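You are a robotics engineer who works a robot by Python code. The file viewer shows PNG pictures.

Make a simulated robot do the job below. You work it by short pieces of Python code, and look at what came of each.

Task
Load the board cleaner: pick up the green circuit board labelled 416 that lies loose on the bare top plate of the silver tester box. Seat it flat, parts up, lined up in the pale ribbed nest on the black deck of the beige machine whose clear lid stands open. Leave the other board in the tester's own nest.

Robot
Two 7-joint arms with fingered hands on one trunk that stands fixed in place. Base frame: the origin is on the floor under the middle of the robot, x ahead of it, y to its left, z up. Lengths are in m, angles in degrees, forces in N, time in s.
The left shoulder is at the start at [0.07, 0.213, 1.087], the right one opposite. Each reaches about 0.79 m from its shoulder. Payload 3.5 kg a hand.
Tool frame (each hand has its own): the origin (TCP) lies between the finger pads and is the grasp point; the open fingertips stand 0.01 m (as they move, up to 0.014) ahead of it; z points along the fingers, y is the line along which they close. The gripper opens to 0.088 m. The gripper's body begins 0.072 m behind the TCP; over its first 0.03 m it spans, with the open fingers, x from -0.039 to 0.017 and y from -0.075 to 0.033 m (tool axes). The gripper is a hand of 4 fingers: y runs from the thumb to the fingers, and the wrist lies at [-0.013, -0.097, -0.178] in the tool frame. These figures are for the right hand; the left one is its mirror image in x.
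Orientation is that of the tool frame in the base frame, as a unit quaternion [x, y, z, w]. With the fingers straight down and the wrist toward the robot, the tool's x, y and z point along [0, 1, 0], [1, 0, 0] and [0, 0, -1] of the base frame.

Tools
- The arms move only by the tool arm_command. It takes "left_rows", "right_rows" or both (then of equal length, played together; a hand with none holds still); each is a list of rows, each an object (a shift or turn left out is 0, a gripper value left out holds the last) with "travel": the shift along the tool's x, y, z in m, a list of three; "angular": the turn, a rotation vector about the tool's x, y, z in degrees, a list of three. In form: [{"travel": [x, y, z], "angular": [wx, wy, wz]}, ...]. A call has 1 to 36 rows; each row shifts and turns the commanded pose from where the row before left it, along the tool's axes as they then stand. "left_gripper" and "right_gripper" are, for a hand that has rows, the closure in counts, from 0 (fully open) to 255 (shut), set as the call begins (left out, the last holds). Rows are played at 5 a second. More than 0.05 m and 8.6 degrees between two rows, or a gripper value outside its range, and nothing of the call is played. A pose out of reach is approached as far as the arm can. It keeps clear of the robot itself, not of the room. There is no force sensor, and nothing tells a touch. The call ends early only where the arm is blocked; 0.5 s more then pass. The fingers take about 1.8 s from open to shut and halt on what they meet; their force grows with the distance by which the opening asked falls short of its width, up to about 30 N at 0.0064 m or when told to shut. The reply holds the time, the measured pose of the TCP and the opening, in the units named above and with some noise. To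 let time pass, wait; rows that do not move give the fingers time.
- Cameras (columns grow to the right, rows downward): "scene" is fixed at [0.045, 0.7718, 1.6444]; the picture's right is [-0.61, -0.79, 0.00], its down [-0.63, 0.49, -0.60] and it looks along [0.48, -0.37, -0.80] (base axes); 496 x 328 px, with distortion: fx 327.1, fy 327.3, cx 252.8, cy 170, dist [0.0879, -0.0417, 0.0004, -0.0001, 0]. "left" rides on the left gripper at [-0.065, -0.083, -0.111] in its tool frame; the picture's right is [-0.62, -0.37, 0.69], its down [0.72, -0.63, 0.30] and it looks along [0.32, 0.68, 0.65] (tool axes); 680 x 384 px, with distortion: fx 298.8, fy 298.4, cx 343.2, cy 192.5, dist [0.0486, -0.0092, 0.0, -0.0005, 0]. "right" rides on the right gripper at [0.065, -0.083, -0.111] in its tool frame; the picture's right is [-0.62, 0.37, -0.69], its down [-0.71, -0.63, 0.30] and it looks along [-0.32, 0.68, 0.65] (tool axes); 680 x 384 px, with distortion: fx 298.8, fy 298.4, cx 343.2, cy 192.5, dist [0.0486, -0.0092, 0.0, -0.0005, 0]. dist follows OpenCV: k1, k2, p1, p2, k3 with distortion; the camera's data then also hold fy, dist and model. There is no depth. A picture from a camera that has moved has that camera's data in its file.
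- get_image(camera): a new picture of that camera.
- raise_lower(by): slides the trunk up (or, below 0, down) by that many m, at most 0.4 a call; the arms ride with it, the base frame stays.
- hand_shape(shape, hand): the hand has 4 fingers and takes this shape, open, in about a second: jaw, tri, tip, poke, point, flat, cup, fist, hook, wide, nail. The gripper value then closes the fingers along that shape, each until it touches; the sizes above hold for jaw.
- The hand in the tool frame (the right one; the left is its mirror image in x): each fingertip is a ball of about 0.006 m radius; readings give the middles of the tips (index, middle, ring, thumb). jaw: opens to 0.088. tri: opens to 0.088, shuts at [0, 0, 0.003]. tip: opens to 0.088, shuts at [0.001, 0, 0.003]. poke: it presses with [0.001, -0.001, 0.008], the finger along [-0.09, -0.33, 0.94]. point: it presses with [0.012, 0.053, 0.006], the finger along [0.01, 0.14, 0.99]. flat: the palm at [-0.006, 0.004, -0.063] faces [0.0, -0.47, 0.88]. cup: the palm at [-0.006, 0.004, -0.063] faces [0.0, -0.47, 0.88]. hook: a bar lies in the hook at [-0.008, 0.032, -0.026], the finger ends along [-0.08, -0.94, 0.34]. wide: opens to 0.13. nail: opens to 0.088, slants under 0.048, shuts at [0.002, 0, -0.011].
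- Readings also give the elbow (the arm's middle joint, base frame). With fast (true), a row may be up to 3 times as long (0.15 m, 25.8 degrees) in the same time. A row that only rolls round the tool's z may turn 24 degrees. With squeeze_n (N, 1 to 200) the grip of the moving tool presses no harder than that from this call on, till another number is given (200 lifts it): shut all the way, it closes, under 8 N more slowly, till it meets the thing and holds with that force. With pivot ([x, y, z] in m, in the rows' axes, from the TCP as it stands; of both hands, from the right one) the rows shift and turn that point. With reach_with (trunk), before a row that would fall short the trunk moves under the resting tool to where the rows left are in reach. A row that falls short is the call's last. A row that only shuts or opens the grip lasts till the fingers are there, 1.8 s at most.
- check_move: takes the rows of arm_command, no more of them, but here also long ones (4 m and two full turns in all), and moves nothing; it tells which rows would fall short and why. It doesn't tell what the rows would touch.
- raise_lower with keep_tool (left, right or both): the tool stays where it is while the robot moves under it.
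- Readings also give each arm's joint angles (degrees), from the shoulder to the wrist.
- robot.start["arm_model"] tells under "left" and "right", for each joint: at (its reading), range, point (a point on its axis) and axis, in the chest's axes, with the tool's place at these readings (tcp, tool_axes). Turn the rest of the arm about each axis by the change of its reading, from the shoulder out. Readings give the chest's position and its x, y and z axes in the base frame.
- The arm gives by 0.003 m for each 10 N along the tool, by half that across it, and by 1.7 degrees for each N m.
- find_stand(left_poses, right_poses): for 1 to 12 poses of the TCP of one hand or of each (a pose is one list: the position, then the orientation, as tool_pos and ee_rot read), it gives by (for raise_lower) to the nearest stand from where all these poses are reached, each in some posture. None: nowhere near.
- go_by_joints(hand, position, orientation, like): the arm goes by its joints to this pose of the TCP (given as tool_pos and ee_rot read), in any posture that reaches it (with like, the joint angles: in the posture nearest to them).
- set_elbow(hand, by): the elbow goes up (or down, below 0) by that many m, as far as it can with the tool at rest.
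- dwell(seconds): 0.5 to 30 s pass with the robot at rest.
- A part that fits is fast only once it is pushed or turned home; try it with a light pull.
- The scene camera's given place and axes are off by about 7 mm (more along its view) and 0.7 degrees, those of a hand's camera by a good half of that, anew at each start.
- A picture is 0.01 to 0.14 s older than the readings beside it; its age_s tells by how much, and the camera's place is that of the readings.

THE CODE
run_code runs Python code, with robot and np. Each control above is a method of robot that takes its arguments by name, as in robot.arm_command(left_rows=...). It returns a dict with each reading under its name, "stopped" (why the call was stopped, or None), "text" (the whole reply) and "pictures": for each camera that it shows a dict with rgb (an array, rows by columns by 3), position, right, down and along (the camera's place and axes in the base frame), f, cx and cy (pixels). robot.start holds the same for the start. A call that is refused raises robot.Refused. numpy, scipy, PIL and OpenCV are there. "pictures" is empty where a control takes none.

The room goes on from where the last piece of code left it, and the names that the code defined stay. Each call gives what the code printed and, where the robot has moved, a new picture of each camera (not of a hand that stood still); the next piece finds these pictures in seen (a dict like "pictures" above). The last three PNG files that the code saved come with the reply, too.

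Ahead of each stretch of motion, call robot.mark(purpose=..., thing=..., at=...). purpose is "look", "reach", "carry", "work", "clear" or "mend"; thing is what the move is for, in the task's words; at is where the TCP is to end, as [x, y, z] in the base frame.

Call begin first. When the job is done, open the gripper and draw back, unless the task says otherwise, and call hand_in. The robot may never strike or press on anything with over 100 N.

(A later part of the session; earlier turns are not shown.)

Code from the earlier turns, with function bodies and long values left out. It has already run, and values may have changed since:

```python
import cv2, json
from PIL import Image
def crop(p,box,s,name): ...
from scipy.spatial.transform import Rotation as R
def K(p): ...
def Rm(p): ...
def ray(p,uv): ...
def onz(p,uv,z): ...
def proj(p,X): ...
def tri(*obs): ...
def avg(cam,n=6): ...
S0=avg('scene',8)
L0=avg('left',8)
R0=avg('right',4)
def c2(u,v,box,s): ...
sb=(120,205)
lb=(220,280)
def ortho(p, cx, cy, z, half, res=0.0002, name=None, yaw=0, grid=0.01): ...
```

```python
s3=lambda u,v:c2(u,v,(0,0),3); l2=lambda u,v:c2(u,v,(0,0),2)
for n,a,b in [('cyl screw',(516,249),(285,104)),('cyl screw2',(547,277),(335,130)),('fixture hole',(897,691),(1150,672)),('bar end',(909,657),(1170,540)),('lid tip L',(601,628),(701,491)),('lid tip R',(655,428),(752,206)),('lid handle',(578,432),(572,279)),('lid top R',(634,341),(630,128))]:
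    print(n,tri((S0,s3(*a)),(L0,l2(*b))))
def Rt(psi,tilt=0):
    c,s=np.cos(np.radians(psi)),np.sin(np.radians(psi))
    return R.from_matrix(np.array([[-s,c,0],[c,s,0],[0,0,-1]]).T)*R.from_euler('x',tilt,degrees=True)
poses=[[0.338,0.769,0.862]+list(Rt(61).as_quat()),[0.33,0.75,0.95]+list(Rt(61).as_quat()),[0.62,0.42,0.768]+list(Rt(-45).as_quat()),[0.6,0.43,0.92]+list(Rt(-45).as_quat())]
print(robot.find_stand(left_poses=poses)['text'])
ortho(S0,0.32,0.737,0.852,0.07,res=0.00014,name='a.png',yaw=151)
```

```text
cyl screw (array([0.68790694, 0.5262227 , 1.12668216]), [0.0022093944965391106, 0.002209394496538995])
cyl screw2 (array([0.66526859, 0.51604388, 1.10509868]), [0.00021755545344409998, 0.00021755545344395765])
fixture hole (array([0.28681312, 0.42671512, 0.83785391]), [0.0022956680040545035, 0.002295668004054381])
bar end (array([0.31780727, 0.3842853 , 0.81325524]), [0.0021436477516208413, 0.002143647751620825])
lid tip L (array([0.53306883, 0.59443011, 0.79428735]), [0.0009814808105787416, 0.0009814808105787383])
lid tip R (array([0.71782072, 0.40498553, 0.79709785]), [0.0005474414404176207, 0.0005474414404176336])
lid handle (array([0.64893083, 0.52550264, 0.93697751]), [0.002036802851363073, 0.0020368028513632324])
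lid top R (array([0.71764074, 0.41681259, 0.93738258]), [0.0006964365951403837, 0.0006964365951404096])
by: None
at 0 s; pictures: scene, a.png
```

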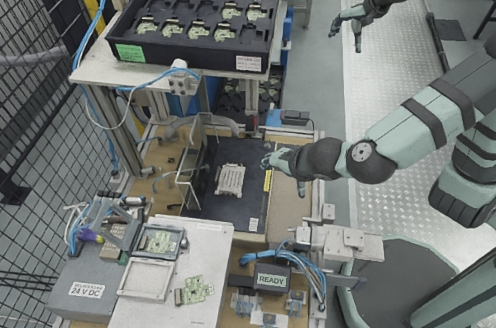

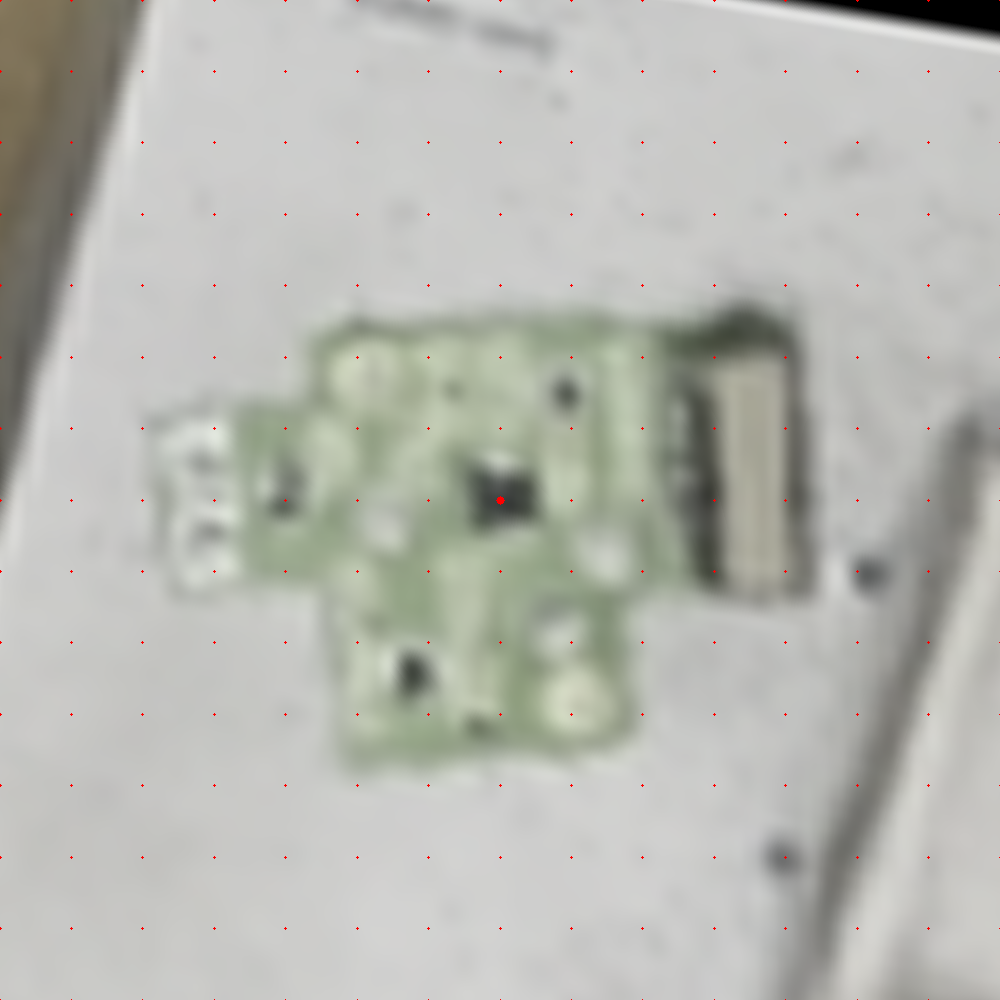

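```python
for p in poses: print(np.round(p,3),robot.find_stand(left_poses=[p])['text'])
for psi in(-45,-30,0,45,90,135):
    print(psi,robot.find_stand(left_poses=[[0.6,0.43,0.768]+list(Rt(psi).as_quat())])['text'])
for psi in(-119,-29,61,151):
    print('pick',psi,robot.find_stand(left_poses=[[0.338,0.769,0.862]+list(Rt(psi).as_quat())])['text'])
```

```text
[0.338 0.769 0.862 0.25  0.968 0.    0.   ] by: 0.0
[0.33  0.75  0.95  0.25  0.968 0.    0.   ] by: 0.0
[0.62  0.42  0.768 0.924 0.383 0.    0.   ] by: None
[0.6   0.43  0.92  0.924 0.383 0.    0.   ] by: 0.0
-45 by: -0.1
-30 by: -0.1
0 by: -0.1
45 by: -0.1
90 by: -0.1
135 by: None
pick -119 by: None
pick -29 by: None
pick 61 by: 0.0
pick 151 by: None
at 0 s; pictures: scene
```

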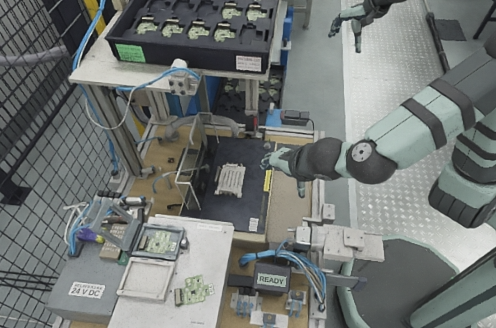

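```python
from scipy.optimize import least_squares
AM=robot.start['arm_model']['left']; CH=np.array(robot.start['chest position']); CA=np.array(robot.start['chest axes']).T
def fk(q,dz=0,pts=False):
    Rr=np.eye(3);t=np.zeros(3);out=[]
    for i in range(7):
        a=np.array(AM['axis'][i]);a/=np.linalg.norm(a);p=np.array(AM['point'][i])
        out.append(CH+[0,0,dz]+CA@(Rr@p+t))
        Ri=R.from_rotvec(a*np.radians(q[i]-AM['at'][i])).as_matrix()
        t=t+Rr@(p-Ri@p);Rr=Rr@Ri
    pos=CH+[0,0,dz]+CA@(Rr@np.array(AM['tcp'])+t); M=CA@Rr@np.array(AM['tool_axes']).T
    return (pos,M,out) if pts else (pos,M)
print(fk(AM['at'],pts=True))
rng=np.array(AM['range'])
def ik(pos,Rot,dz,q0=None,margin=3):
    q0=np.clip(AM['at'] if q0 is None else q0,rng[:,0]+margin+.1,rng[:,1]-margin-.1)
    def f(q):
        p,M=fk(q,dz); return np.r_[(p-pos)*1000,R.from_matrix(Rot.as_matrix().T@M).as_rotvec()*200,(q-q0)*0.002]
    s=least_squares(f,q0,bounds=(rng[:,0]+margin,rng[:,1]-margin),max_nfev=60)
    return s.x,np.linalg.norm(s.fun[:6])
def Rg(psi,a=0,b=0): return Rt(psi)*R.from_euler('y',b,degrees=True)*R.from_euler('x',a,degrees=True)
for a,b in[(0,0),(0,10),(0,15),(-10,0),(10,0),(-10,10),(10,10),(0,-10)]:
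    for dz in(-0.05,-0.1,-0.15,-0.2):
        q1,e1=ik(np.array([0.338,0.769,0.862]),Rg(62,a,b),dz)
        q2,e2=ik(np.array([0.615,0.415,0.768]),Rg(-45,a,b),dz)
        print(a,b,dz,'pick',q1.round(),round(e1,1),'place',q2.round(),round(e2,1))
```

```text
(array([0.32993022, 0.43848703, 1.04400162]), array([[-1.05690000e-03,  1.00000370e+00,  1.10000000e-02],
       [ 1.00002838e+00,  9.83020000e-04,  5.90472000e-03],
       [ 5.80922000e-03,  1.09937200e-02, -9.99933230e-01]]), [array([0.06986304, 0.14649714, 1.08732294]), array([0.06985542, 0.21400242, 1.08732888]), array([0.08501182, 0.21537297, 1.17457472]), array([0.1293876 , 0.24605657, 1.37608466]), array([0.1725233 , 0.431549  , 1.25902082]), array([0.23105302, 0.45002577, 1.2208819 ]), array([0.26462856, 0.45024813, 1.17724775])])
0 0 -0.05 pick [140.  45. -60.  67. -18. -18.  11.] 0.0 place [ 98.  38.  10.  36. -35. -50. -54.] 0.0
0 0 -0.1 pick [148.  43. -61.  66. -14. -24.   7.] 0.0 place [107.  38.   4.  39. -38. -52. -48.] 0.0
0 0 -0.15 pick [153.  41. -63.  63. -13. -32.   6.] 0.0 place [114.  38.   3.  41. -37. -56. -47.] 0.0
0 0 -0.2 pick [156.  39. -63.  58. -12. -40.   6.] 0.0 place [120.  37.   4.  41. -32. -62. -48.] 0.0
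0 10 -0.05 pick [135.  41. -57.  68. -10. -18.   8.] 0.0 place [107.  29. -21.  50. -50. -23. -45.] 0.0
0 10 -0.1 pick [141.  38. -61.  67. -10. -24.   6.] 0.0 place [114.  28. -24.  53. -52. -26. -43.] 0.0
0 10 -0.15 pick [145.  36. -64.  64. -12. -31.   6.] 0.0 place [121.  27. -24.  54. -52. -31. -41.] 0.0
0 10 -0.2 pick [148.  35. -65.  59. -11. -39.   5.] 0.0 place [128.  30. -18.  56. -44. -41. -46.] 0.0
0 15 -0.05 pick [131.  38. -58.  68.  -9. -18.   9.] 0.0 place [110.  25. -26.  58. -49. -13. -50.] 0.0
0 15 -0.1 pick [135.  35. -63.  67. -11. -24.   9.] 0.0 place [116.  23. -31.  61. -52. -16. -47.] 0.0
0 15 -0.15 pick [141.  34. -64.  64. -10. -31.   6.] 0.0 place [122.  22. -33.  61. -54. -21. -44.] 0.0
0 15 -0.2 pick [145.  33. -66.  59. -10. -39.   5.] 0.0 place [130.  24. -27.  62. -48. -31. -46.] 0.0
-10 0 -0.05 pick [142.  42. -61.  78. -16.  -0.   9.] 0.0 place [ 94.  43.  18.  35. -41. -48. -54.] 0.0
-10 0 -0.1 pick [151.  39. -62.  78. -12.  -7.   4.] 0.0 place [105.  44.  10.  41. -42. -48. -51.] 0.0
-10 0 -0.15 pick [154.  36. -65.  76. -13. -13.   5.] 0.0 place [113.  43.   7.  44. -42. -51. -49.] 0.0
-10 0 -0.2 pick [157.  33. -67.  72. -13. -21.   6.] 0.0 place [120.  43.   7.  44. -39. -56. -47.] 0.0
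10 0 -0.05 pick [136.  52. -56.  51. -21. -37.  13.] 0.0 place [ 99.  33.   6.  33. -27. -55. -53.] 0.0
10 0 -0.1 pick [143.  49. -59.  49. -19. -43.  12.] 0.0 place [106.  32.   2.  36. -31. -58. -49.] 0.0
10 0 -0.15 pick [147.  48. -58.  45. -16. -52.   9.] 0.0 place [112.  32.   1.  36. -31. -63. -47.] 0.0
10 0 -0.2 pick [150.  49. -54.  36.  -8. -61.   3.] 0.0 place [117.  32.   3.  34. -27. -70. -48.] 0.0
-10 10 -0.05 pick [137.  38. -58.  79.  -7.  -1.   6.] 0.0 place [104.  36. -12.  48. -55. -22. -51.] 0.0
-10 10 -0.1 pick [143.  34. -62.  79.  -8.  -7.   5.] 0.0 place [113.  35. -16.  53. -54. -25. -50.] 0.0
-10 10 -0.15 pick [147.  31. -65.  77. -10. -13.   5.] 0.0 place [121.  35. -17.  56. -52. -30. -49.] 0.0
-10 10 -0.2 pick [150.  29. -68.  73. -11. -21.   4.] 0.0 place [128.  35. -16.  56. -50. -36. -48.] 0.0
10 10 -0.05 pick [131.  46. -54.  53. -12. -37.   9.] 0.0 place [108.  24. -21.  51. -42. -29. -44.] 0.0
10 10 -0.1 pick [136.  44. -59.  51. -16. -43.  11.] 0.0 place [114.  22. -26.  51. -47. -32. -40.] 0.0
10 10 -0.15 pick [141.  44. -58.  46.  -9. -51.   5.] 0.0 place [120.  23. -25.  52. -46. -38. -39.] 0.0
10 10 -0.2 pick [143.  44. -58.  38.  -7. -60.   3.] 0.0 place [126.  24. -22.  50. -44. -46. -40.] 0.0
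0 -10 -0.05 pick [150.  52. -60.  66. -20. -19.   8.] 0.0 place [ 84.  34.  41.  11.   0. -75. -78.] 3.8
0 -10 -0.1 pick [155.  48. -63.  65. -20. -25.   9.] 0.0 place [ 92.  36.  36.  16.  -5. -78. -71.] 0.0
0 -10 -0.15 pick [161.  46. -63.  62. -15. -32.   6.] 0.0 place [100.  37.  31.  20.  -8. -79. -65.] 0.0
0 -10 -0.2 pick [163.  44. -63.  57. -14. -40.   7.] 0.0 place [102.  34.  32.  13.  -1. -87. -68.] 0.0
at 0 s; pictures: none, as the robot has not moved
```

```python
from scipy.spatial.transform import Slerp
def mkrows(poses):
    rows=[]
    for (p0,r0),(p1,r1) in zip(poses[:-1],poses[1:]):
        rows.append({'travel':[float(v) for v in r0.inv().apply(np.array(p1)-np.array(p0))],'angular':[float(v) for v in (r0.inv()*r1).as_rotvec(degrees=True)]})
    return rows
def line(a,b,n,ease=True):
    s=np.linspace(0,1,n+1)
    if ease: s=0.5*s+0.5*(0.5-0.5*np.cos(np.pi*s))
    sl=Slerp([0,1],R.concatenate([a[1],b[1]]))
    return [(np.array(a[0])*(1-t)+np.array(b[0])*t,sl(min(t,1))) for t in s]
cur=(np.array(robot.start['left_tool_pos']),R.from_quat(robot.start['left_ee_rot']))
for b in(0,6,10,15):
    print(b,robot.find_stand(left_poses=[[0.338,0.769,0.862]+list(Rg(62,0,b).as_quat()),[0.62,0.42,0.768]+list(Rg(-45,0,b).as_quat()),[0.6,0.43,0.9]+list(Rg(-45,0,b).as_quat())])['text'])
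for b in(6,10,15):
    path=[cur,(np.array([0.31,0.72,0.96]),Rg(62,0,b)),(np.array([0.338,0.769,0.862]),Rg(62,0,b)),(np.array([0.338,0.75,0.92]),Rg(62,0,b)),(np.array([0.46,0.52,0.92]),Rg(0,0,b)),(np.array([0.6,0.41,0.85]),Rg(-45,0,b)),(np.array([0.615,0.415,0.768]),Rg(-45,0,b))]
    print(b,robot.check_move(left_rows=mkrows(path))['text'])
crop(R0,(0,0,680,384),2,'a.png')
```

```text
0 by: None
6 by: -0.1
10 by: -0.1
15 by: -0.1
6 every row is in reach
left fingertips at the last pose, as now bent (base frame): [[0.644, 0.375, 0.766], [0.655, 0.384, 0.767], [0.664, 0.394, 0.771], [0.577, 0.449, 0.768]]
10 every row is in reach
left fingertips at the last pose, as now bent (base frame): [[0.644, 0.375, 0.766], [0.655, 0.384, 0.768], [0.664, 0.394, 0.773], [0.577, 0.449, 0.768]]
15 every row is in reach
left fingertips at the last pose, as now bent (base frame): [[0.644, 0.375, 0.766], [0.655, 0.384, 0.768], [0.664, 0.393, 0.775], [0.577, 0.449, 0.768]]
at 0 s; pictures: scene, a.png
```

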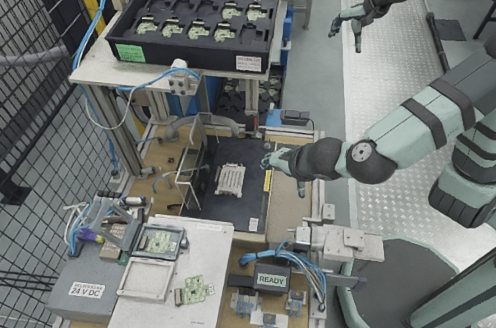

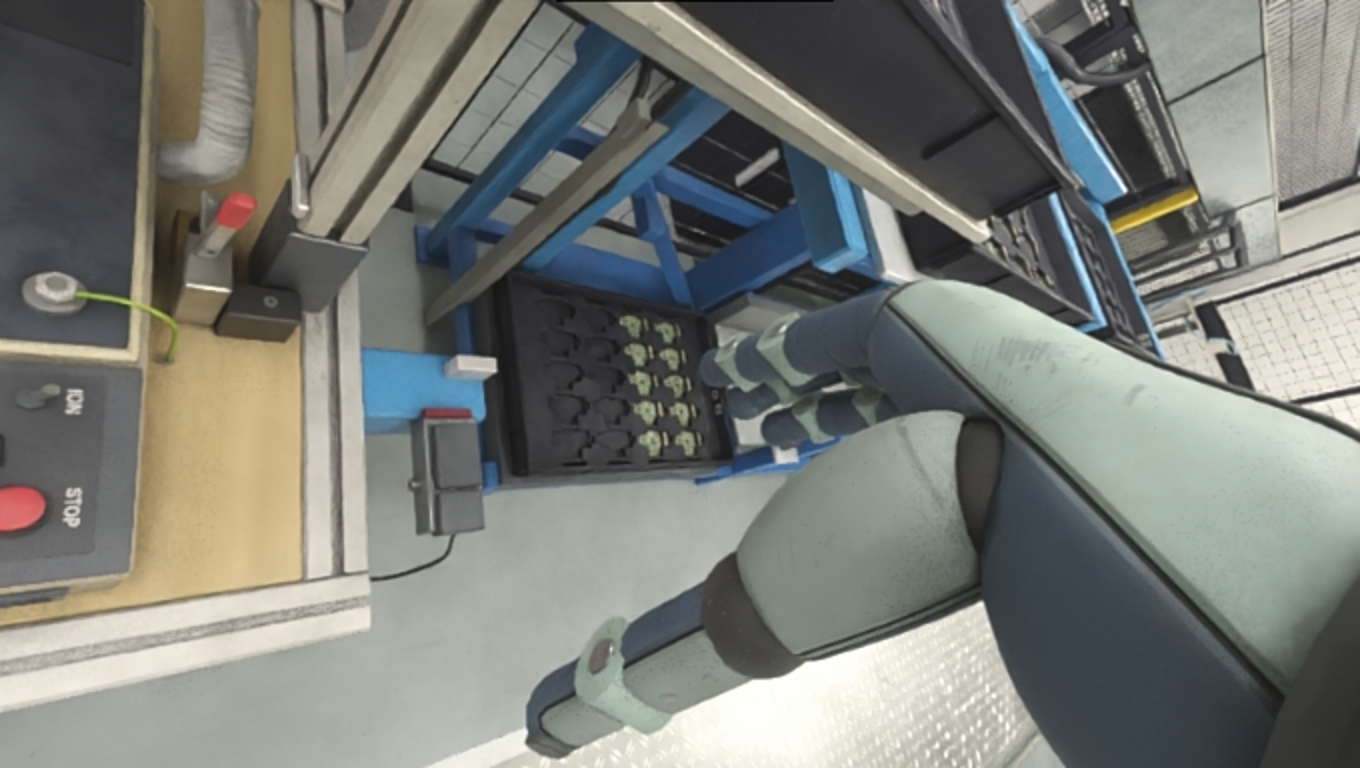

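```python
Rc0=R.from_quat(robot.start['left_ee_rot']); p0=np.array(robot.start['left_tool_pos'])
Lp=robot.start['pictures']['left']
CAMP=Rc0.inv().apply(Lp['position']-p0); CAMR=Rc0.inv().apply(Rm(Lp)); print(CAMP,CAMR)
def vcam(pos,Rot):
    p=dict(Lp); p['position']=pos+Rot.apply(CAMP); p['right'],p['down'],p['along']=Rot.apply(CAMR); return p
def bpt(u,w,z=0.852,c=(0.32,0.737),yaw=62):
    cc,s=np.cos(np.radians(yaw)),np.sin(np.radians(yaw)); return np.array([c[0]+cc*u-s*w,c[1]+s*u+cc*w,z])
B=np.array([bpt(-0.048,0),bpt(0.043,0.024),bpt(0.043,-0.013),bpt(0,-0.036),bpt(-0.025,0.024)])
print(B)
for pos in [(0.315,0.70,0.94),(0.32,0.72,0.92),(0.33,0.75,0.90),(0.335,0.77,0.885)]:
    print(pos,proj(vcam(np.array(pos),Rg(62,0,8)),B).round().tolist())
```

```text
[-0.06595589 -0.08393478 -0.11183976] [[-0.61934601 -0.36965545  0.69271236]
 [ 0.71498436 -0.63002212  0.303082  ]
 [ 0.32431035  0.68303174  0.65449442]]
[[0.29746536 0.69461852 0.852     ]
 [0.31899653 0.78623406 0.852     ]
 [0.3516656  0.76886362 0.852     ]
 [0.35178611 0.72009902 0.852     ]
 [0.28707247 0.72619363 0.852     ]]
(0.315, 0.7, 0.94) [[451.0, 288.0], [371.0, 219.0], [395.0, 189.0], [442.0, 201.0], [410.0, 281.0]]
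(0.32, 0.72, 0.92) [[459.0, 312.0], [368.0, 228.0], [394.0, 194.0], [448.0, 210.0], [412.0, 301.0]]
(0.33, 0.75, 0.9) [[487.0, 370.0], [370.0, 251.0], [402.0, 213.0], [470.0, 237.0], [425.0, 347.0]]
(0.335, 0.77, 0.885) [[516.0, 427.0], [371.0, 268.0], [407.0, 226.0], [491.0, 259.0], [436.0, 389.0]]
at 0 s; pictures: none, as the robot has not moved
```

```python
def pose(r): return (np.array(r['left_tool_pos']),R.from_quat(r['left_ee_rot']))
def show(r):
    p,Rr=pose(r);M=Rr.as_matrix()
    print('t',r['clock'],'stopped',r['stopped'],'pos',p,'psi',np.degrees(np.arctan2(M[1,1],M[0,1])).round(2),'z',M[:,2].round(3),'w',r['left_width'],'\n tips',r['left_fingertips'],'\n q',r['left_joint angles'],'elbow',r['left_elbow'],'chest',r['chest position'],'right',r['right_tool_pos'])
T1=(np.array([0.318,0.71,0.93]),Rg(62,0,8))
path=line(cur,T1,12)
rows=mkrows(path)
print(robot.check_move(left_rows=rows)['text'])
robot.mark(purpose='reach',thing='green circuit board labelled 416',at=[float(v) for v in T1[0]])
r=robot.arm_command(left_rows=rows,left_gripper=150); show(r); cmd=T1
L1=avg('left',8); S1=avg('scene',4)
crop(L1,(330,150,510,330),6,'a.png')
ortho(L1,0.32,0.737,0.852,0.07,res=0.00014,name='b.png',yaw=151)
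```

```text
every row is in reach
left fingertips at the last pose, as now bent (base frame): [[0.343, 0.749, 0.928], [0.331, 0.756, 0.929], [0.319, 0.763, 0.934], [0.292, 0.664, 0.93]]
t 2.9 stopped None pos [0.3145 0.7112 0.931 ] psi 61.8 z [-0.12   0.069 -0.99 ] w 0.0365 
 tips [[-0.0052, 0.0242, 0.002], [0.0091, 0.0243, 0.0029], [0.0228, 0.0253, -0.0003], [-0.0005, -0.025, 0.002]] 
 q [137.5, 25.1, -71.7, 93.3, -24.3, -5.7, 13.1] elbow [0.2485, 0.3647, 1.2695] chest [0.0107, 0.0118, 1.0894] right [0.5618, 0.0514, 1.1092]
at 3 s; pictures: scene, left, a.png, b.png
```

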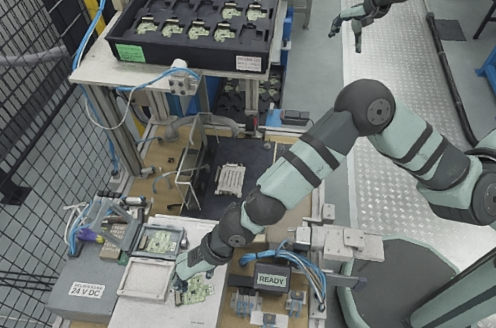

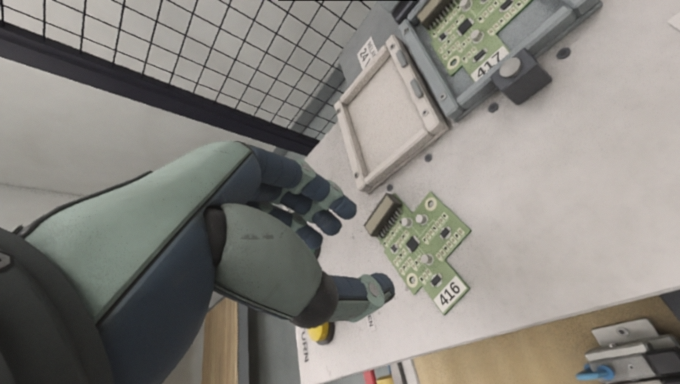

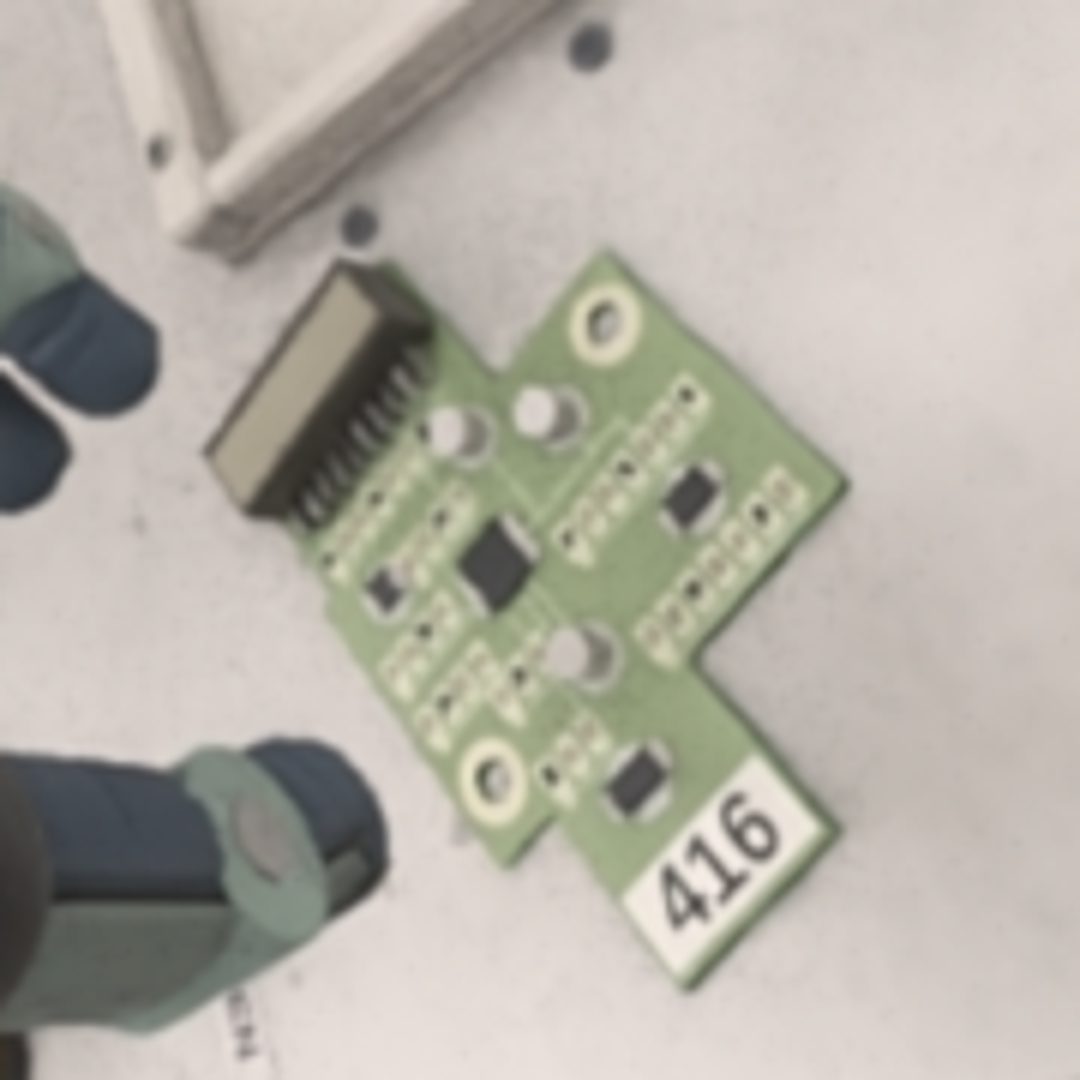

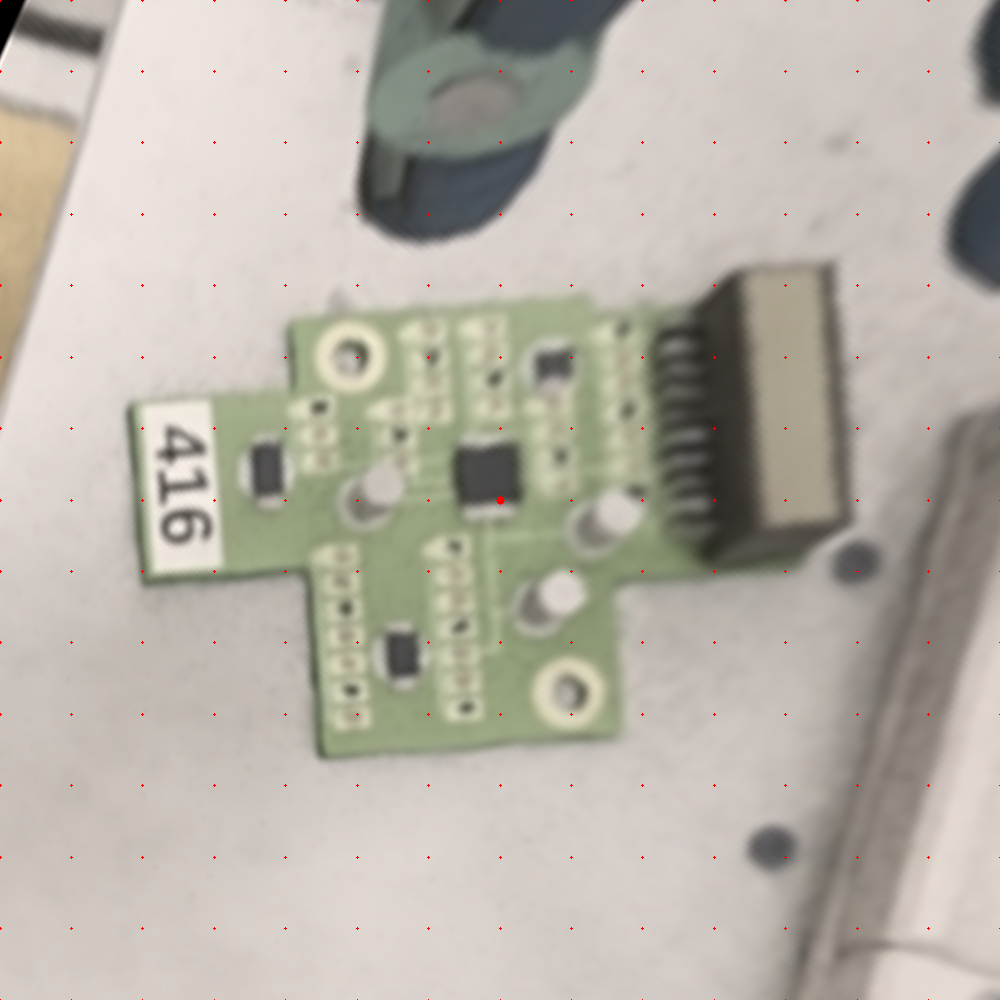

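```python
print(L1['position'])
a6=lambda u,v:c2(u,v,(330,150),6); s16=lambda u,v:c2(u,v,(160,260),16)
for n,a,b in [('screwA',(358,226),(173,498)),('screwB',(590,46),(257,215)),('chip',(497,565),(532,517)),('chip s',(385,592),(472,630)),('chip w',(692,497),(610,332)),('chip t',(637,780),(741,487)),('ring w',(604,322),(455,332)),('ring',(492,780),(668,620))]:
    print(n,tri((L1,a6(*a)),(S0,s16(*b))))
crop(L1,(400,0,620,140),5,'a.png')
crop(L1,(355,183,415,248),16,'b.png')
```

```text
[0.3466 0.5972 1.0312]
screwA (array([0.35310623, 0.77679065, 0.85253729]), [0.0012702982634934191, 0.0012702982634934317])
screwB (array([0.38230045, 0.74706496, 0.85241739]), [0.001093404952700648, 0.001093404952700696])
chip (array([0.31784391, 0.73674322, 0.85367726]), [0.0015864966285769303, 0.0015864966285769788])
chip s (array([0.30905916, 0.75149193, 0.85480241]), [0.001822622090066318, 0.0018226220900659684])
chip w (array([0.3337063 , 0.71401911, 0.85389102]), [0.0013997128281542565, 0.0013997128281544534])
chip t (array([0.30255543, 0.71035124, 0.85418783]), [0.0016437581207799444, 0.001643758120780001])
ring w (array([0.34912089, 0.73250382, 0.8524822 ]), [0.0006670572047883057, 0.0006670572047883964])
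ring (array([0.29383421, 0.72867326, 0.85325509]), [0.0013824336214055448, 0.0013824336214056626])
at 3 s; pictures: a.png, b.png
```

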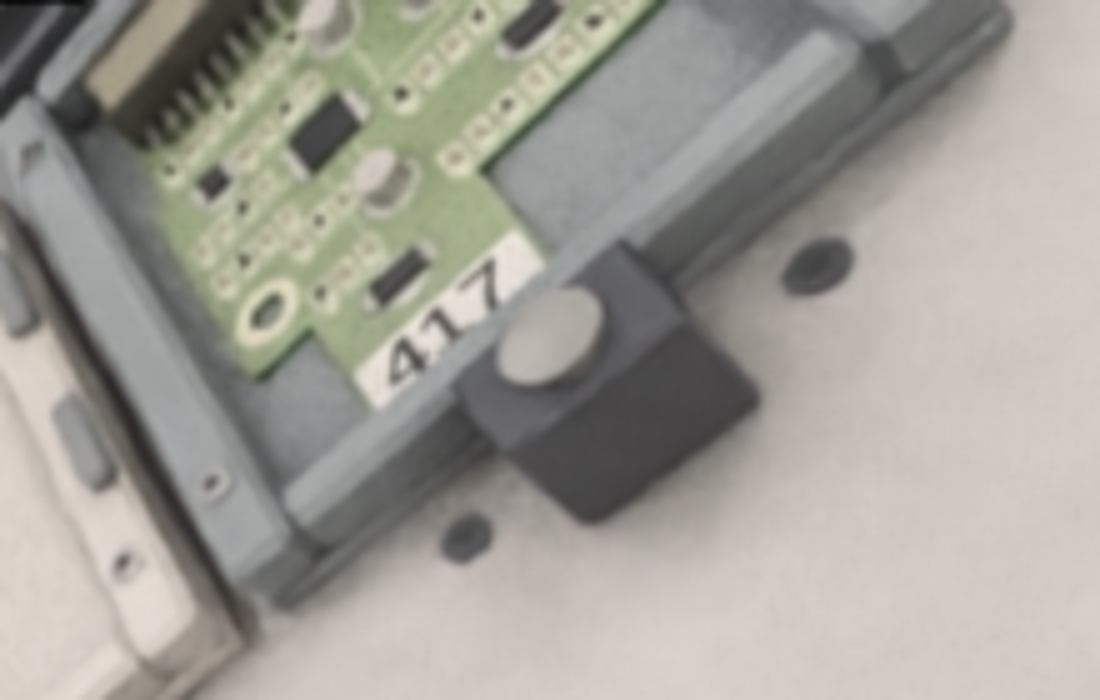

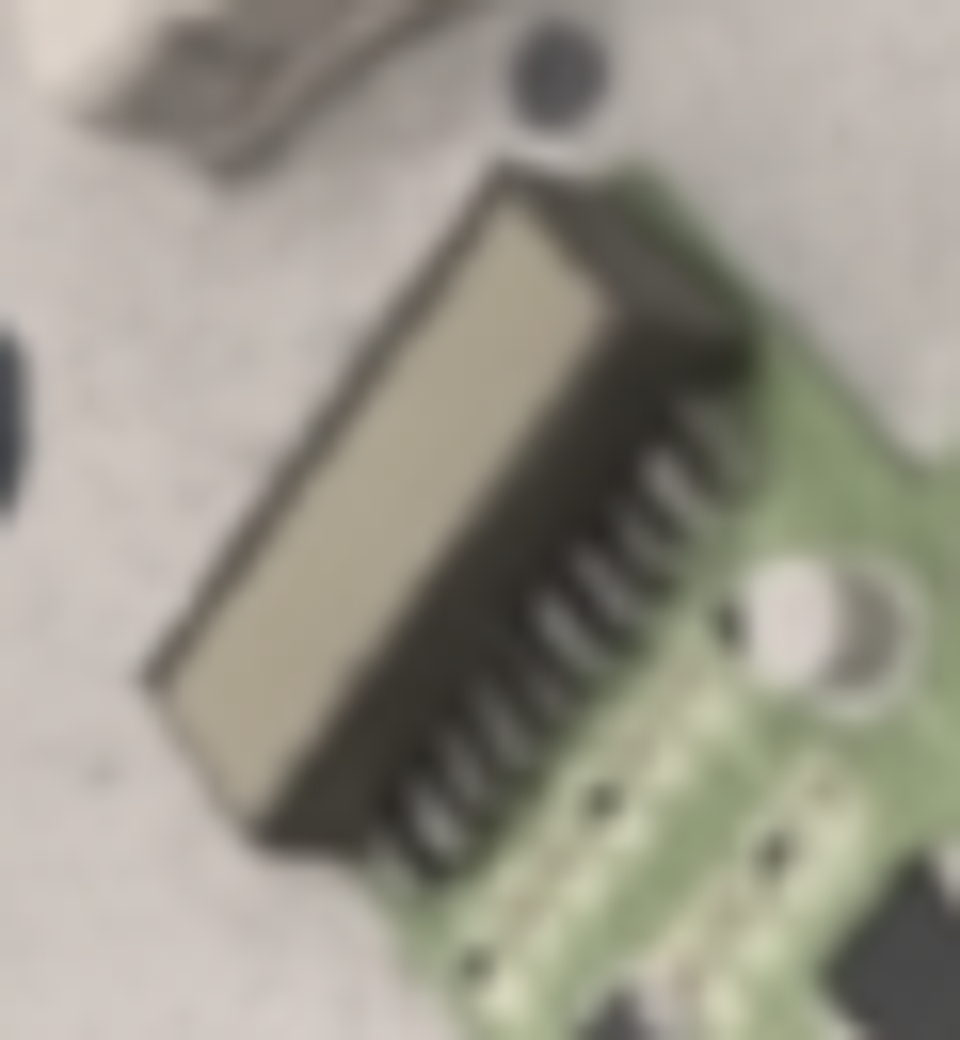

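```python
def overlay(p,pts,box,s,name,rad=None,lines=None):
    im=np.array(Image.fromarray(p['rgb']).crop(box).resize(((box[2]-box[0])*s,(box[3]-box[1])*s),Image.BICUBIC))
    f=lambda X:((proj(p,X)-box[:2]+.5)*s-.5)
    for X in pts:
        q=f(X)[0]; cv2.circle(im,tuple(int(v) for v in q),2,(255,0,0),-1)
        if rad: cv2.circle(im,tuple(int(v) for v in q),int(rad/np.linalg.norm(X-p['position'])*p['f']*s),(255,0,0),1)
    for Ls in lines or []:
        cv2.polylines(im,[f(np.array(Ls)).round().astype(np.int32)],True,(255,0,255),1)
    Image.fromarray(im).save(name)
g=robot.get_image(camera='left'); print(g['text'])
pp,Rr=pose(g); Lg=g['pictures']['left']
print(Rr.inv().apply(Lg['position']-pp), Rr.inv().apply(Rm(Lg)))
overlay(L1,pp+Rr.apply(g['left_fingertips']),(290,170,420,330),7,'a.png',rad=0.006)
overlay(L0,p0+Rc0.apply(robot.start['left_fingertips']),(270,150,440,384),5,'b.png',rad=0.006)
a5=lambda u,v:c2(u,v,(400,0),5); l7=lambda u,v:c2(u,v,(220,280),7)
for n,a,b in [('screw',(467,538),(557,520)),('chip',(325,132),(374,354)),('chip2',(213,182),(334,409)),('knob',(549,335),(494,412)),('hole',(212,483),(415,590)),('hole2',(123,563),(391,682))]:
    print(n,tri((L1,a5(*a)),(L0,l7(*b))))
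```

```text
taken
Traceback (most recent call last):
  File "code13", line 12, in <module>
    pp,Rr=pose(g); Lg=g['pictures']['left']
          ~~~~^^^
  File "code11", line 2, in pose
    def pose(r): return (np.array(r['left_tool_pos']),R.from_quat(r['left_ee_rot']))
                                  ~^^^^^^^^^^^^^^^^^
KeyError: 'left_tool_pos'
at 3 s; pictures: none, as the robot has not moved
```

```python
print(g.keys())
r1=r
pp,Rr=pose(r1); Lg=L1
print(Rr.inv().apply(Lg['position']-pp), Rr.inv().apply(Rm(Lg)))
overlay(L1,pp+Rr.apply(r1['left_fingertips']),(290,170,420,330),7,'a.png',rad=0.006)
overlay(L0,p0+Rc0.apply(robot.start['left_fingertips']),(270,150,440,384),5,'b.png',rad=0.006)
a5=lambda u,v:c2(u,v,(400,0),5); l7=lambda u,v:c2(u,v,(220,280),7)
for n,a,b in [('screw',(467,538),(557,520)),('chip',(325,132),(374,354)),('chip2',(213,182),(334,409)),('knob',(549,335),(494,412)),('hole',(212,483),(415,590)),('hole2',(123,563),(391,682))]:
    print(n,tri((L1,a5(*a)),(L0,l7(*b))))
```

```text
dict_keys(['stopped', 'text', 'taken', 'pictures'])
[-0.06740671 -0.08487525 -0.11099089] [[-0.6203894  -0.36816463  0.69243635]
 [ 0.7139604  -0.6304908   0.30440095]
 [ 0.32452214  0.68340772  0.6540708 ]]
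screw (array([0.41847429, 0.70470879, 0.85792783]), [0.002231605850155442, 0.002231605850155569])
chip (array([0.47974299, 0.74827828, 0.85585858]), [0.0010760126474898652, 0.0010760126474898268])
chip2 (array([0.4807264 , 0.77151702, 0.85076926]), [0.0013461887290661368, 0.0013461887290663263])
knob (array([0.43260249, 0.69120506, 0.8777774 ]), [0.0019145229515622393, 0.0019145229515621644])
hole (array([0.42412005, 0.73860132, 0.86641385]), [0.0021377309350809927, 0.002137730935081042])
hole2 (array([0.41053392, 0.74411133, 0.87216038]), [0.0021695180711885065, 0.0021695180711885148])
at 3 s; pictures: a.png, b.png
```

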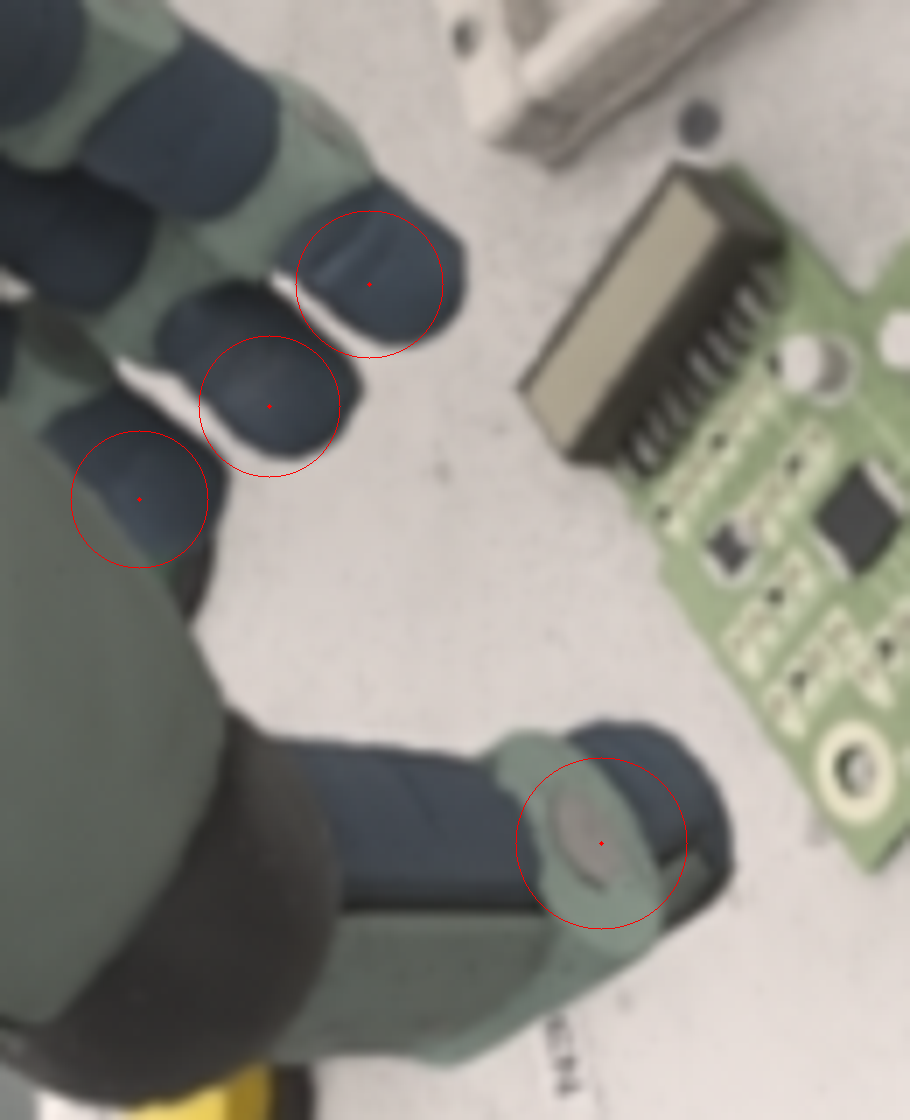

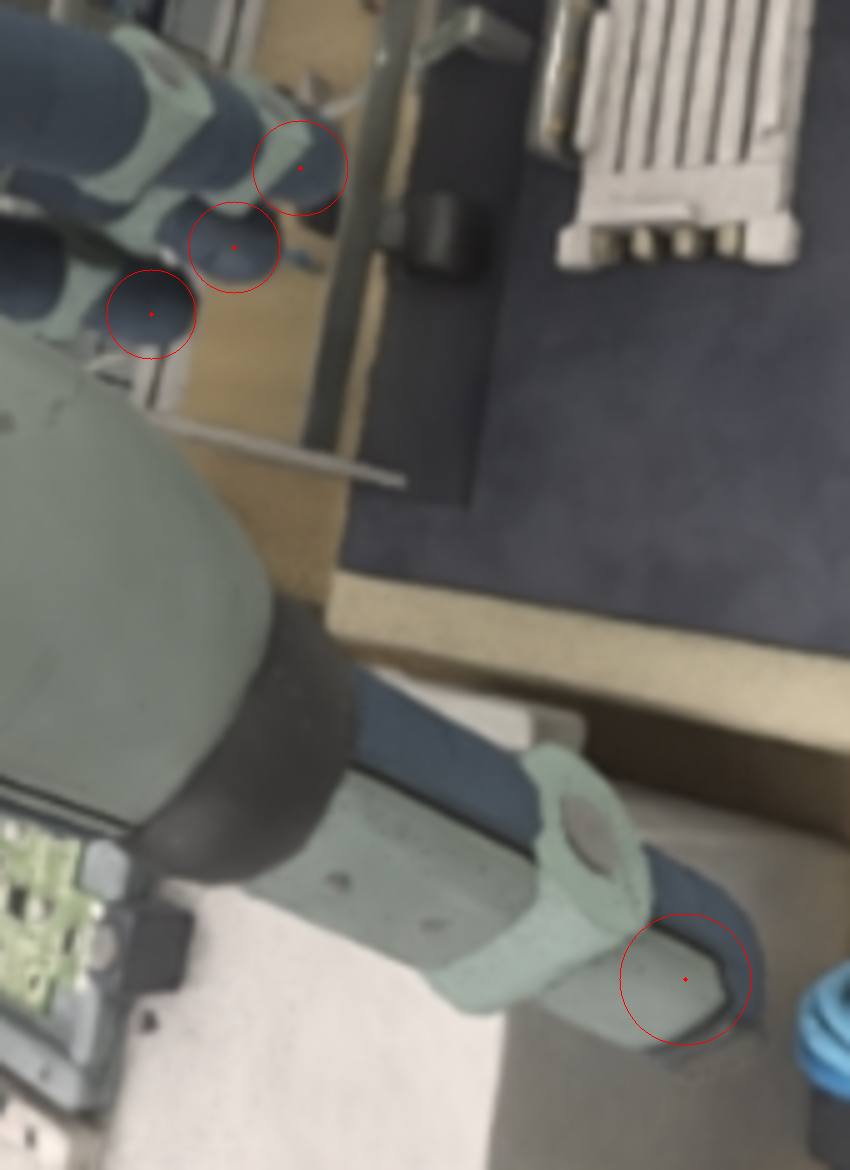

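```python
CAMP=np.array([-0.065,-0.083,-0.111])
def tcp_of(p):
    Rr=R.from_matrix(Rm(p).T@CAMR); return p['position']-Rr.apply(CAMP),Rr
print(tcp_of(L0)[0],tcp_of(L1)[0])
views={'S':S0,'L0':L0,'L1':L1}
s10=lambda u,v:c2(u,v,(120,205),10); s7=lambda u,v:c2(u,v,(160,110),7); l7b=lambda u,v:c2(u,v,(330,90),7)
OBS={}
def add(n,**k): OBS.setdefault(n,{}).update(k)
for n,a,b in [('screwA',(358,226),(173,498)),('screwB',(590,46),(257,215)),('chip',(497,565),(532,517)),('chip s',(385,592),(472,630)),('chip w',(692,497),(610,332)),('chip t',(637,780),(741,487)),('ring w',(604,322),(455,332)),('ring',(492,780),(668,620))]: add(n,L1=a6(*a),S=s16(*b))
for n,a,b,c in [('screwC',(467,538),(557,520),(617,480)),('ochip',(325,132),(374,354),(373,392)),('ochip2',(213,182),(334,409),(317,436)),('knob',(549,335),(494,412),(636,366)),('hole',(212,483),(415,590),(501,515))]: add(n,L1=a5(*a),L0=l7(*b),S=s10(*c))
add('hole2',L1=a5(123,563),L0=l7(391,682))
for n,a,b in [('yellow bl',(725,568),(1018,606)),('nest corner',(598,398),(728,292)),('foot r',(556,600),(660,765)),('foot l',(397,578),(386,768))]: add(n,S=s7(*a),L0=l7b(*b))
for n,a,b in [('cyl screw',(516,249),(285,104)),('cyl screw2',(547,277),(335,130)),('fixture hole',(897,691),(1150,672)),('lid tip L',(601,628),(701,491)),('lid tip R',(655,428),(752,206))]: add(n,S=s3(*a),L0=l2(*b))
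TIPS=[(r1['left_fingertips'][0],c2(393,272,(290,170),7)),(r1['left_fingertips'][1],c2(288,385,(290,170),7)),(r1['left_fingertips'][3],c2(645,808,(290,170),7)),
      (robot.start['left_fingertips'][0],c2(298,165,(270,150),5)),(robot.start['left_fingertips'][1],c2(238,238,(270,150),5)),(robot.start['left_fingertips'][2],c2(155,305,(270,150),5))]
def adj(p,d):
    q=dict(p);M=Rm(p); q['position']=p['position']+M.T@d[:3]; M2=R.from_rotvec(d[3:]).as_matrix()@M
    q['right'],q['down'],q['along']=M2; return q
def BA(flat=[]):
    names=list(OBS); vs=[v for v in views if v!='S']
    X0=np.array([tri(*[(views[v],uv) for v,uv in OBS[n].items()])[0] for n in names])
    tc=vcam(np.zeros(3),R.identity())
    def cams(x):
        C={'S':adj(S0,x[:6])}
        for i,v in enumerate(vs): C[v]=adj(views[v],x[6:12]+x[12+6*i:18+6*i])
        return C
    k=12+6*len(vs)
    def f(x):
        C=cams(x);X=x[k:].reshape(-1,3);res=[]
        for v in views:
            ii=[i for i,n in enumerate(names) if v in OBS[n]]
            if ii: res.append(((proj(C[v],X[ii])-np.array([OBS[names[i]][v] for i in ii]))/0.5).ravel())
        res.append(((proj(adj(tc,x[6:12]),np.array([t[0] for t in TIPS]))-np.array([t[1] for t in TIPS]))/2.5).ravel())
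        res.append(x[:6]/np.array([.004,.004,.007,.008,.008,.008])); res.append(x[6:12]/np.array([.0025,.0025,.0035,.0045,.0045,.0045]))
        res.append(x[12:k]/np.tile([.0006]*3+[.002]*3,len(vs)))
        for grp in flat:
            z=X[[names.index(n) for n in grp],2]; res.append((z-z.mean())/0.0003)
        return np.concatenate(res)
    s=least_squares(f,np.r_[np.zeros(k),X0.ravel()],x_scale=0.001,loss='soft_l1',f_scale=2)
    cov=np.linalg.inv(s.jac.T@s.jac); sd=np.sqrt(np.diag(cov))
    print('cost',s.cost,'scene',(s.x[:6]*1000).round(1),'mount',(s.x[6:12]*1000).round(1),'+-',(sd[6:12]*1000).round(1))
    return cams(s.x),dict(zip(names,s.x[k:].reshape(-1,3))),s.x[6:12],dict(zip(names,sd[k:].reshape(-1,3)))
C,XP,MNT,SD=BA([['screwA','screwB','screwC'],['ring','ring w'],['foot r','foot l']])
for n in XP: print(n,XP[n].round(4),(SD[n]*1000).round(1))
```

```text
[0.34076538 0.44634636 1.03914249] [0.31574522 0.70845643 0.93067643]
cost 17.584893658349728 scene [ 0.8 -1.3  7.9 -0.8 -6.8 -1.3] mount [ 0.2  0.3 -3.2  2.7  0.6  1.2] +- [0.8 0.8 1.7 3.9 3.6 3.2]
screwA [0.3512 0.7675 0.8602] [1.1 2.6 2.5]
screwB [0.3796 0.7388 0.8602] [1.1 2.4 2.5]
chip [0.317  0.7292 0.8601] [1.  2.3 2.6]
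chip s [0.3082 0.7436 0.861 ] [1.  2.3 2.5]
chip w [0.3326 0.7069 0.8609] [0.9 2.2 2.7]
chip t [0.3021 0.7036 0.8603] [1.  2.  2.6]
ring w [0.3479 0.7253 0.8596] [1.  2.2 2.5]
ring [0.2937 0.7215 0.8595] [1.1 2.1 2.5]
screwC [0.4157 0.7024 0.8603] [1.3 2.1 2.5]
ochip [0.4715 0.7383 0.8659] [2.  2.7 2.7]
ochip2 [0.4684 0.7552 0.8661] [1.9 2.8 2.7]
knob [0.4276 0.6858 0.8842] [1.5 2.2 2.6]
hole [0.4184 0.7305 0.8749] [1.4 2.6 2.6]
hole2 [0.4076 0.7413 0.8752] [1.9 4.2 4.2]
yellow bl [0.48   0.3862 0.7709] [3.6 1.8 6.1]
nest corner [0.586  0.377  0.7745] [4.8 2.1 5.9]
foot r [0.5102 0.458  0.7723] [2.9 1.9 4.3]
foot l [0.5636 0.5081 0.7723] [3.3 2.1 4.3]
cyl screw [0.6767 0.5223 1.1301] [3.8 2.3 2.2]
cyl screw2 [0.6538 0.5134 1.1077] [3.7 2.2 2.1]
fixture hole [0.2809 0.4237 0.8498] [1.3 1.3 4.8]
lid tip L [0.5228 0.5884 0.8063] [2.7 2.3 3.7]
lid tip R [0.7004 0.4043 0.8107] [5.7 2.4 5.1]
at 3 s; pictures: none, as the robot has not moved
```

```python
st=robot.start
tipsL=p0+Rc0.apply(st['left_fingertips']); tipsR=np.array(st['right_tool_pos'])+R.from_quat(st['right_ee_rot']).apply(st['right_fingertips'])
overlay(S0,tipsL,(250,140,320,205),14,'a.png',rad=0.006)
overlay(S0,tipsR,(315,0,385,65),14,'b.png',rad=0.006)
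t1,Rr1=tcp_of(L1)
overlay(S1,t1+Rr1.apply(r1['left_fingertips']),(160,245,230,310),14,'c.png',rad=0.006)
print(proj(S0,tipsL),proj(C['S'],tipsL),proj(S0,tipsR),proj(C['S'],tipsR))
```

```text
[[273.74324309 163.81399753]
 [269.09360947 166.71113445]
 [264.16276202 168.7477598 ]
 [301.07010621 192.83601628]] [[271.37132582 164.53477007]
 [266.68090011 167.46958546]
 [261.7027619  169.53813672]
 [298.98776589 193.84978795]] [[328.72214805  37.20555527]
 [331.97579572  35.56336241]
 [335.69556237  32.81226078]
 [356.43082519  51.74312329]] [[326.47889593  36.98238697]
 [329.74087066  35.34053187]
 [333.46949757  32.58202669]
 [354.34632724  51.61912775]]
at 3 s; pictures: a.png, b.png, c.png
```

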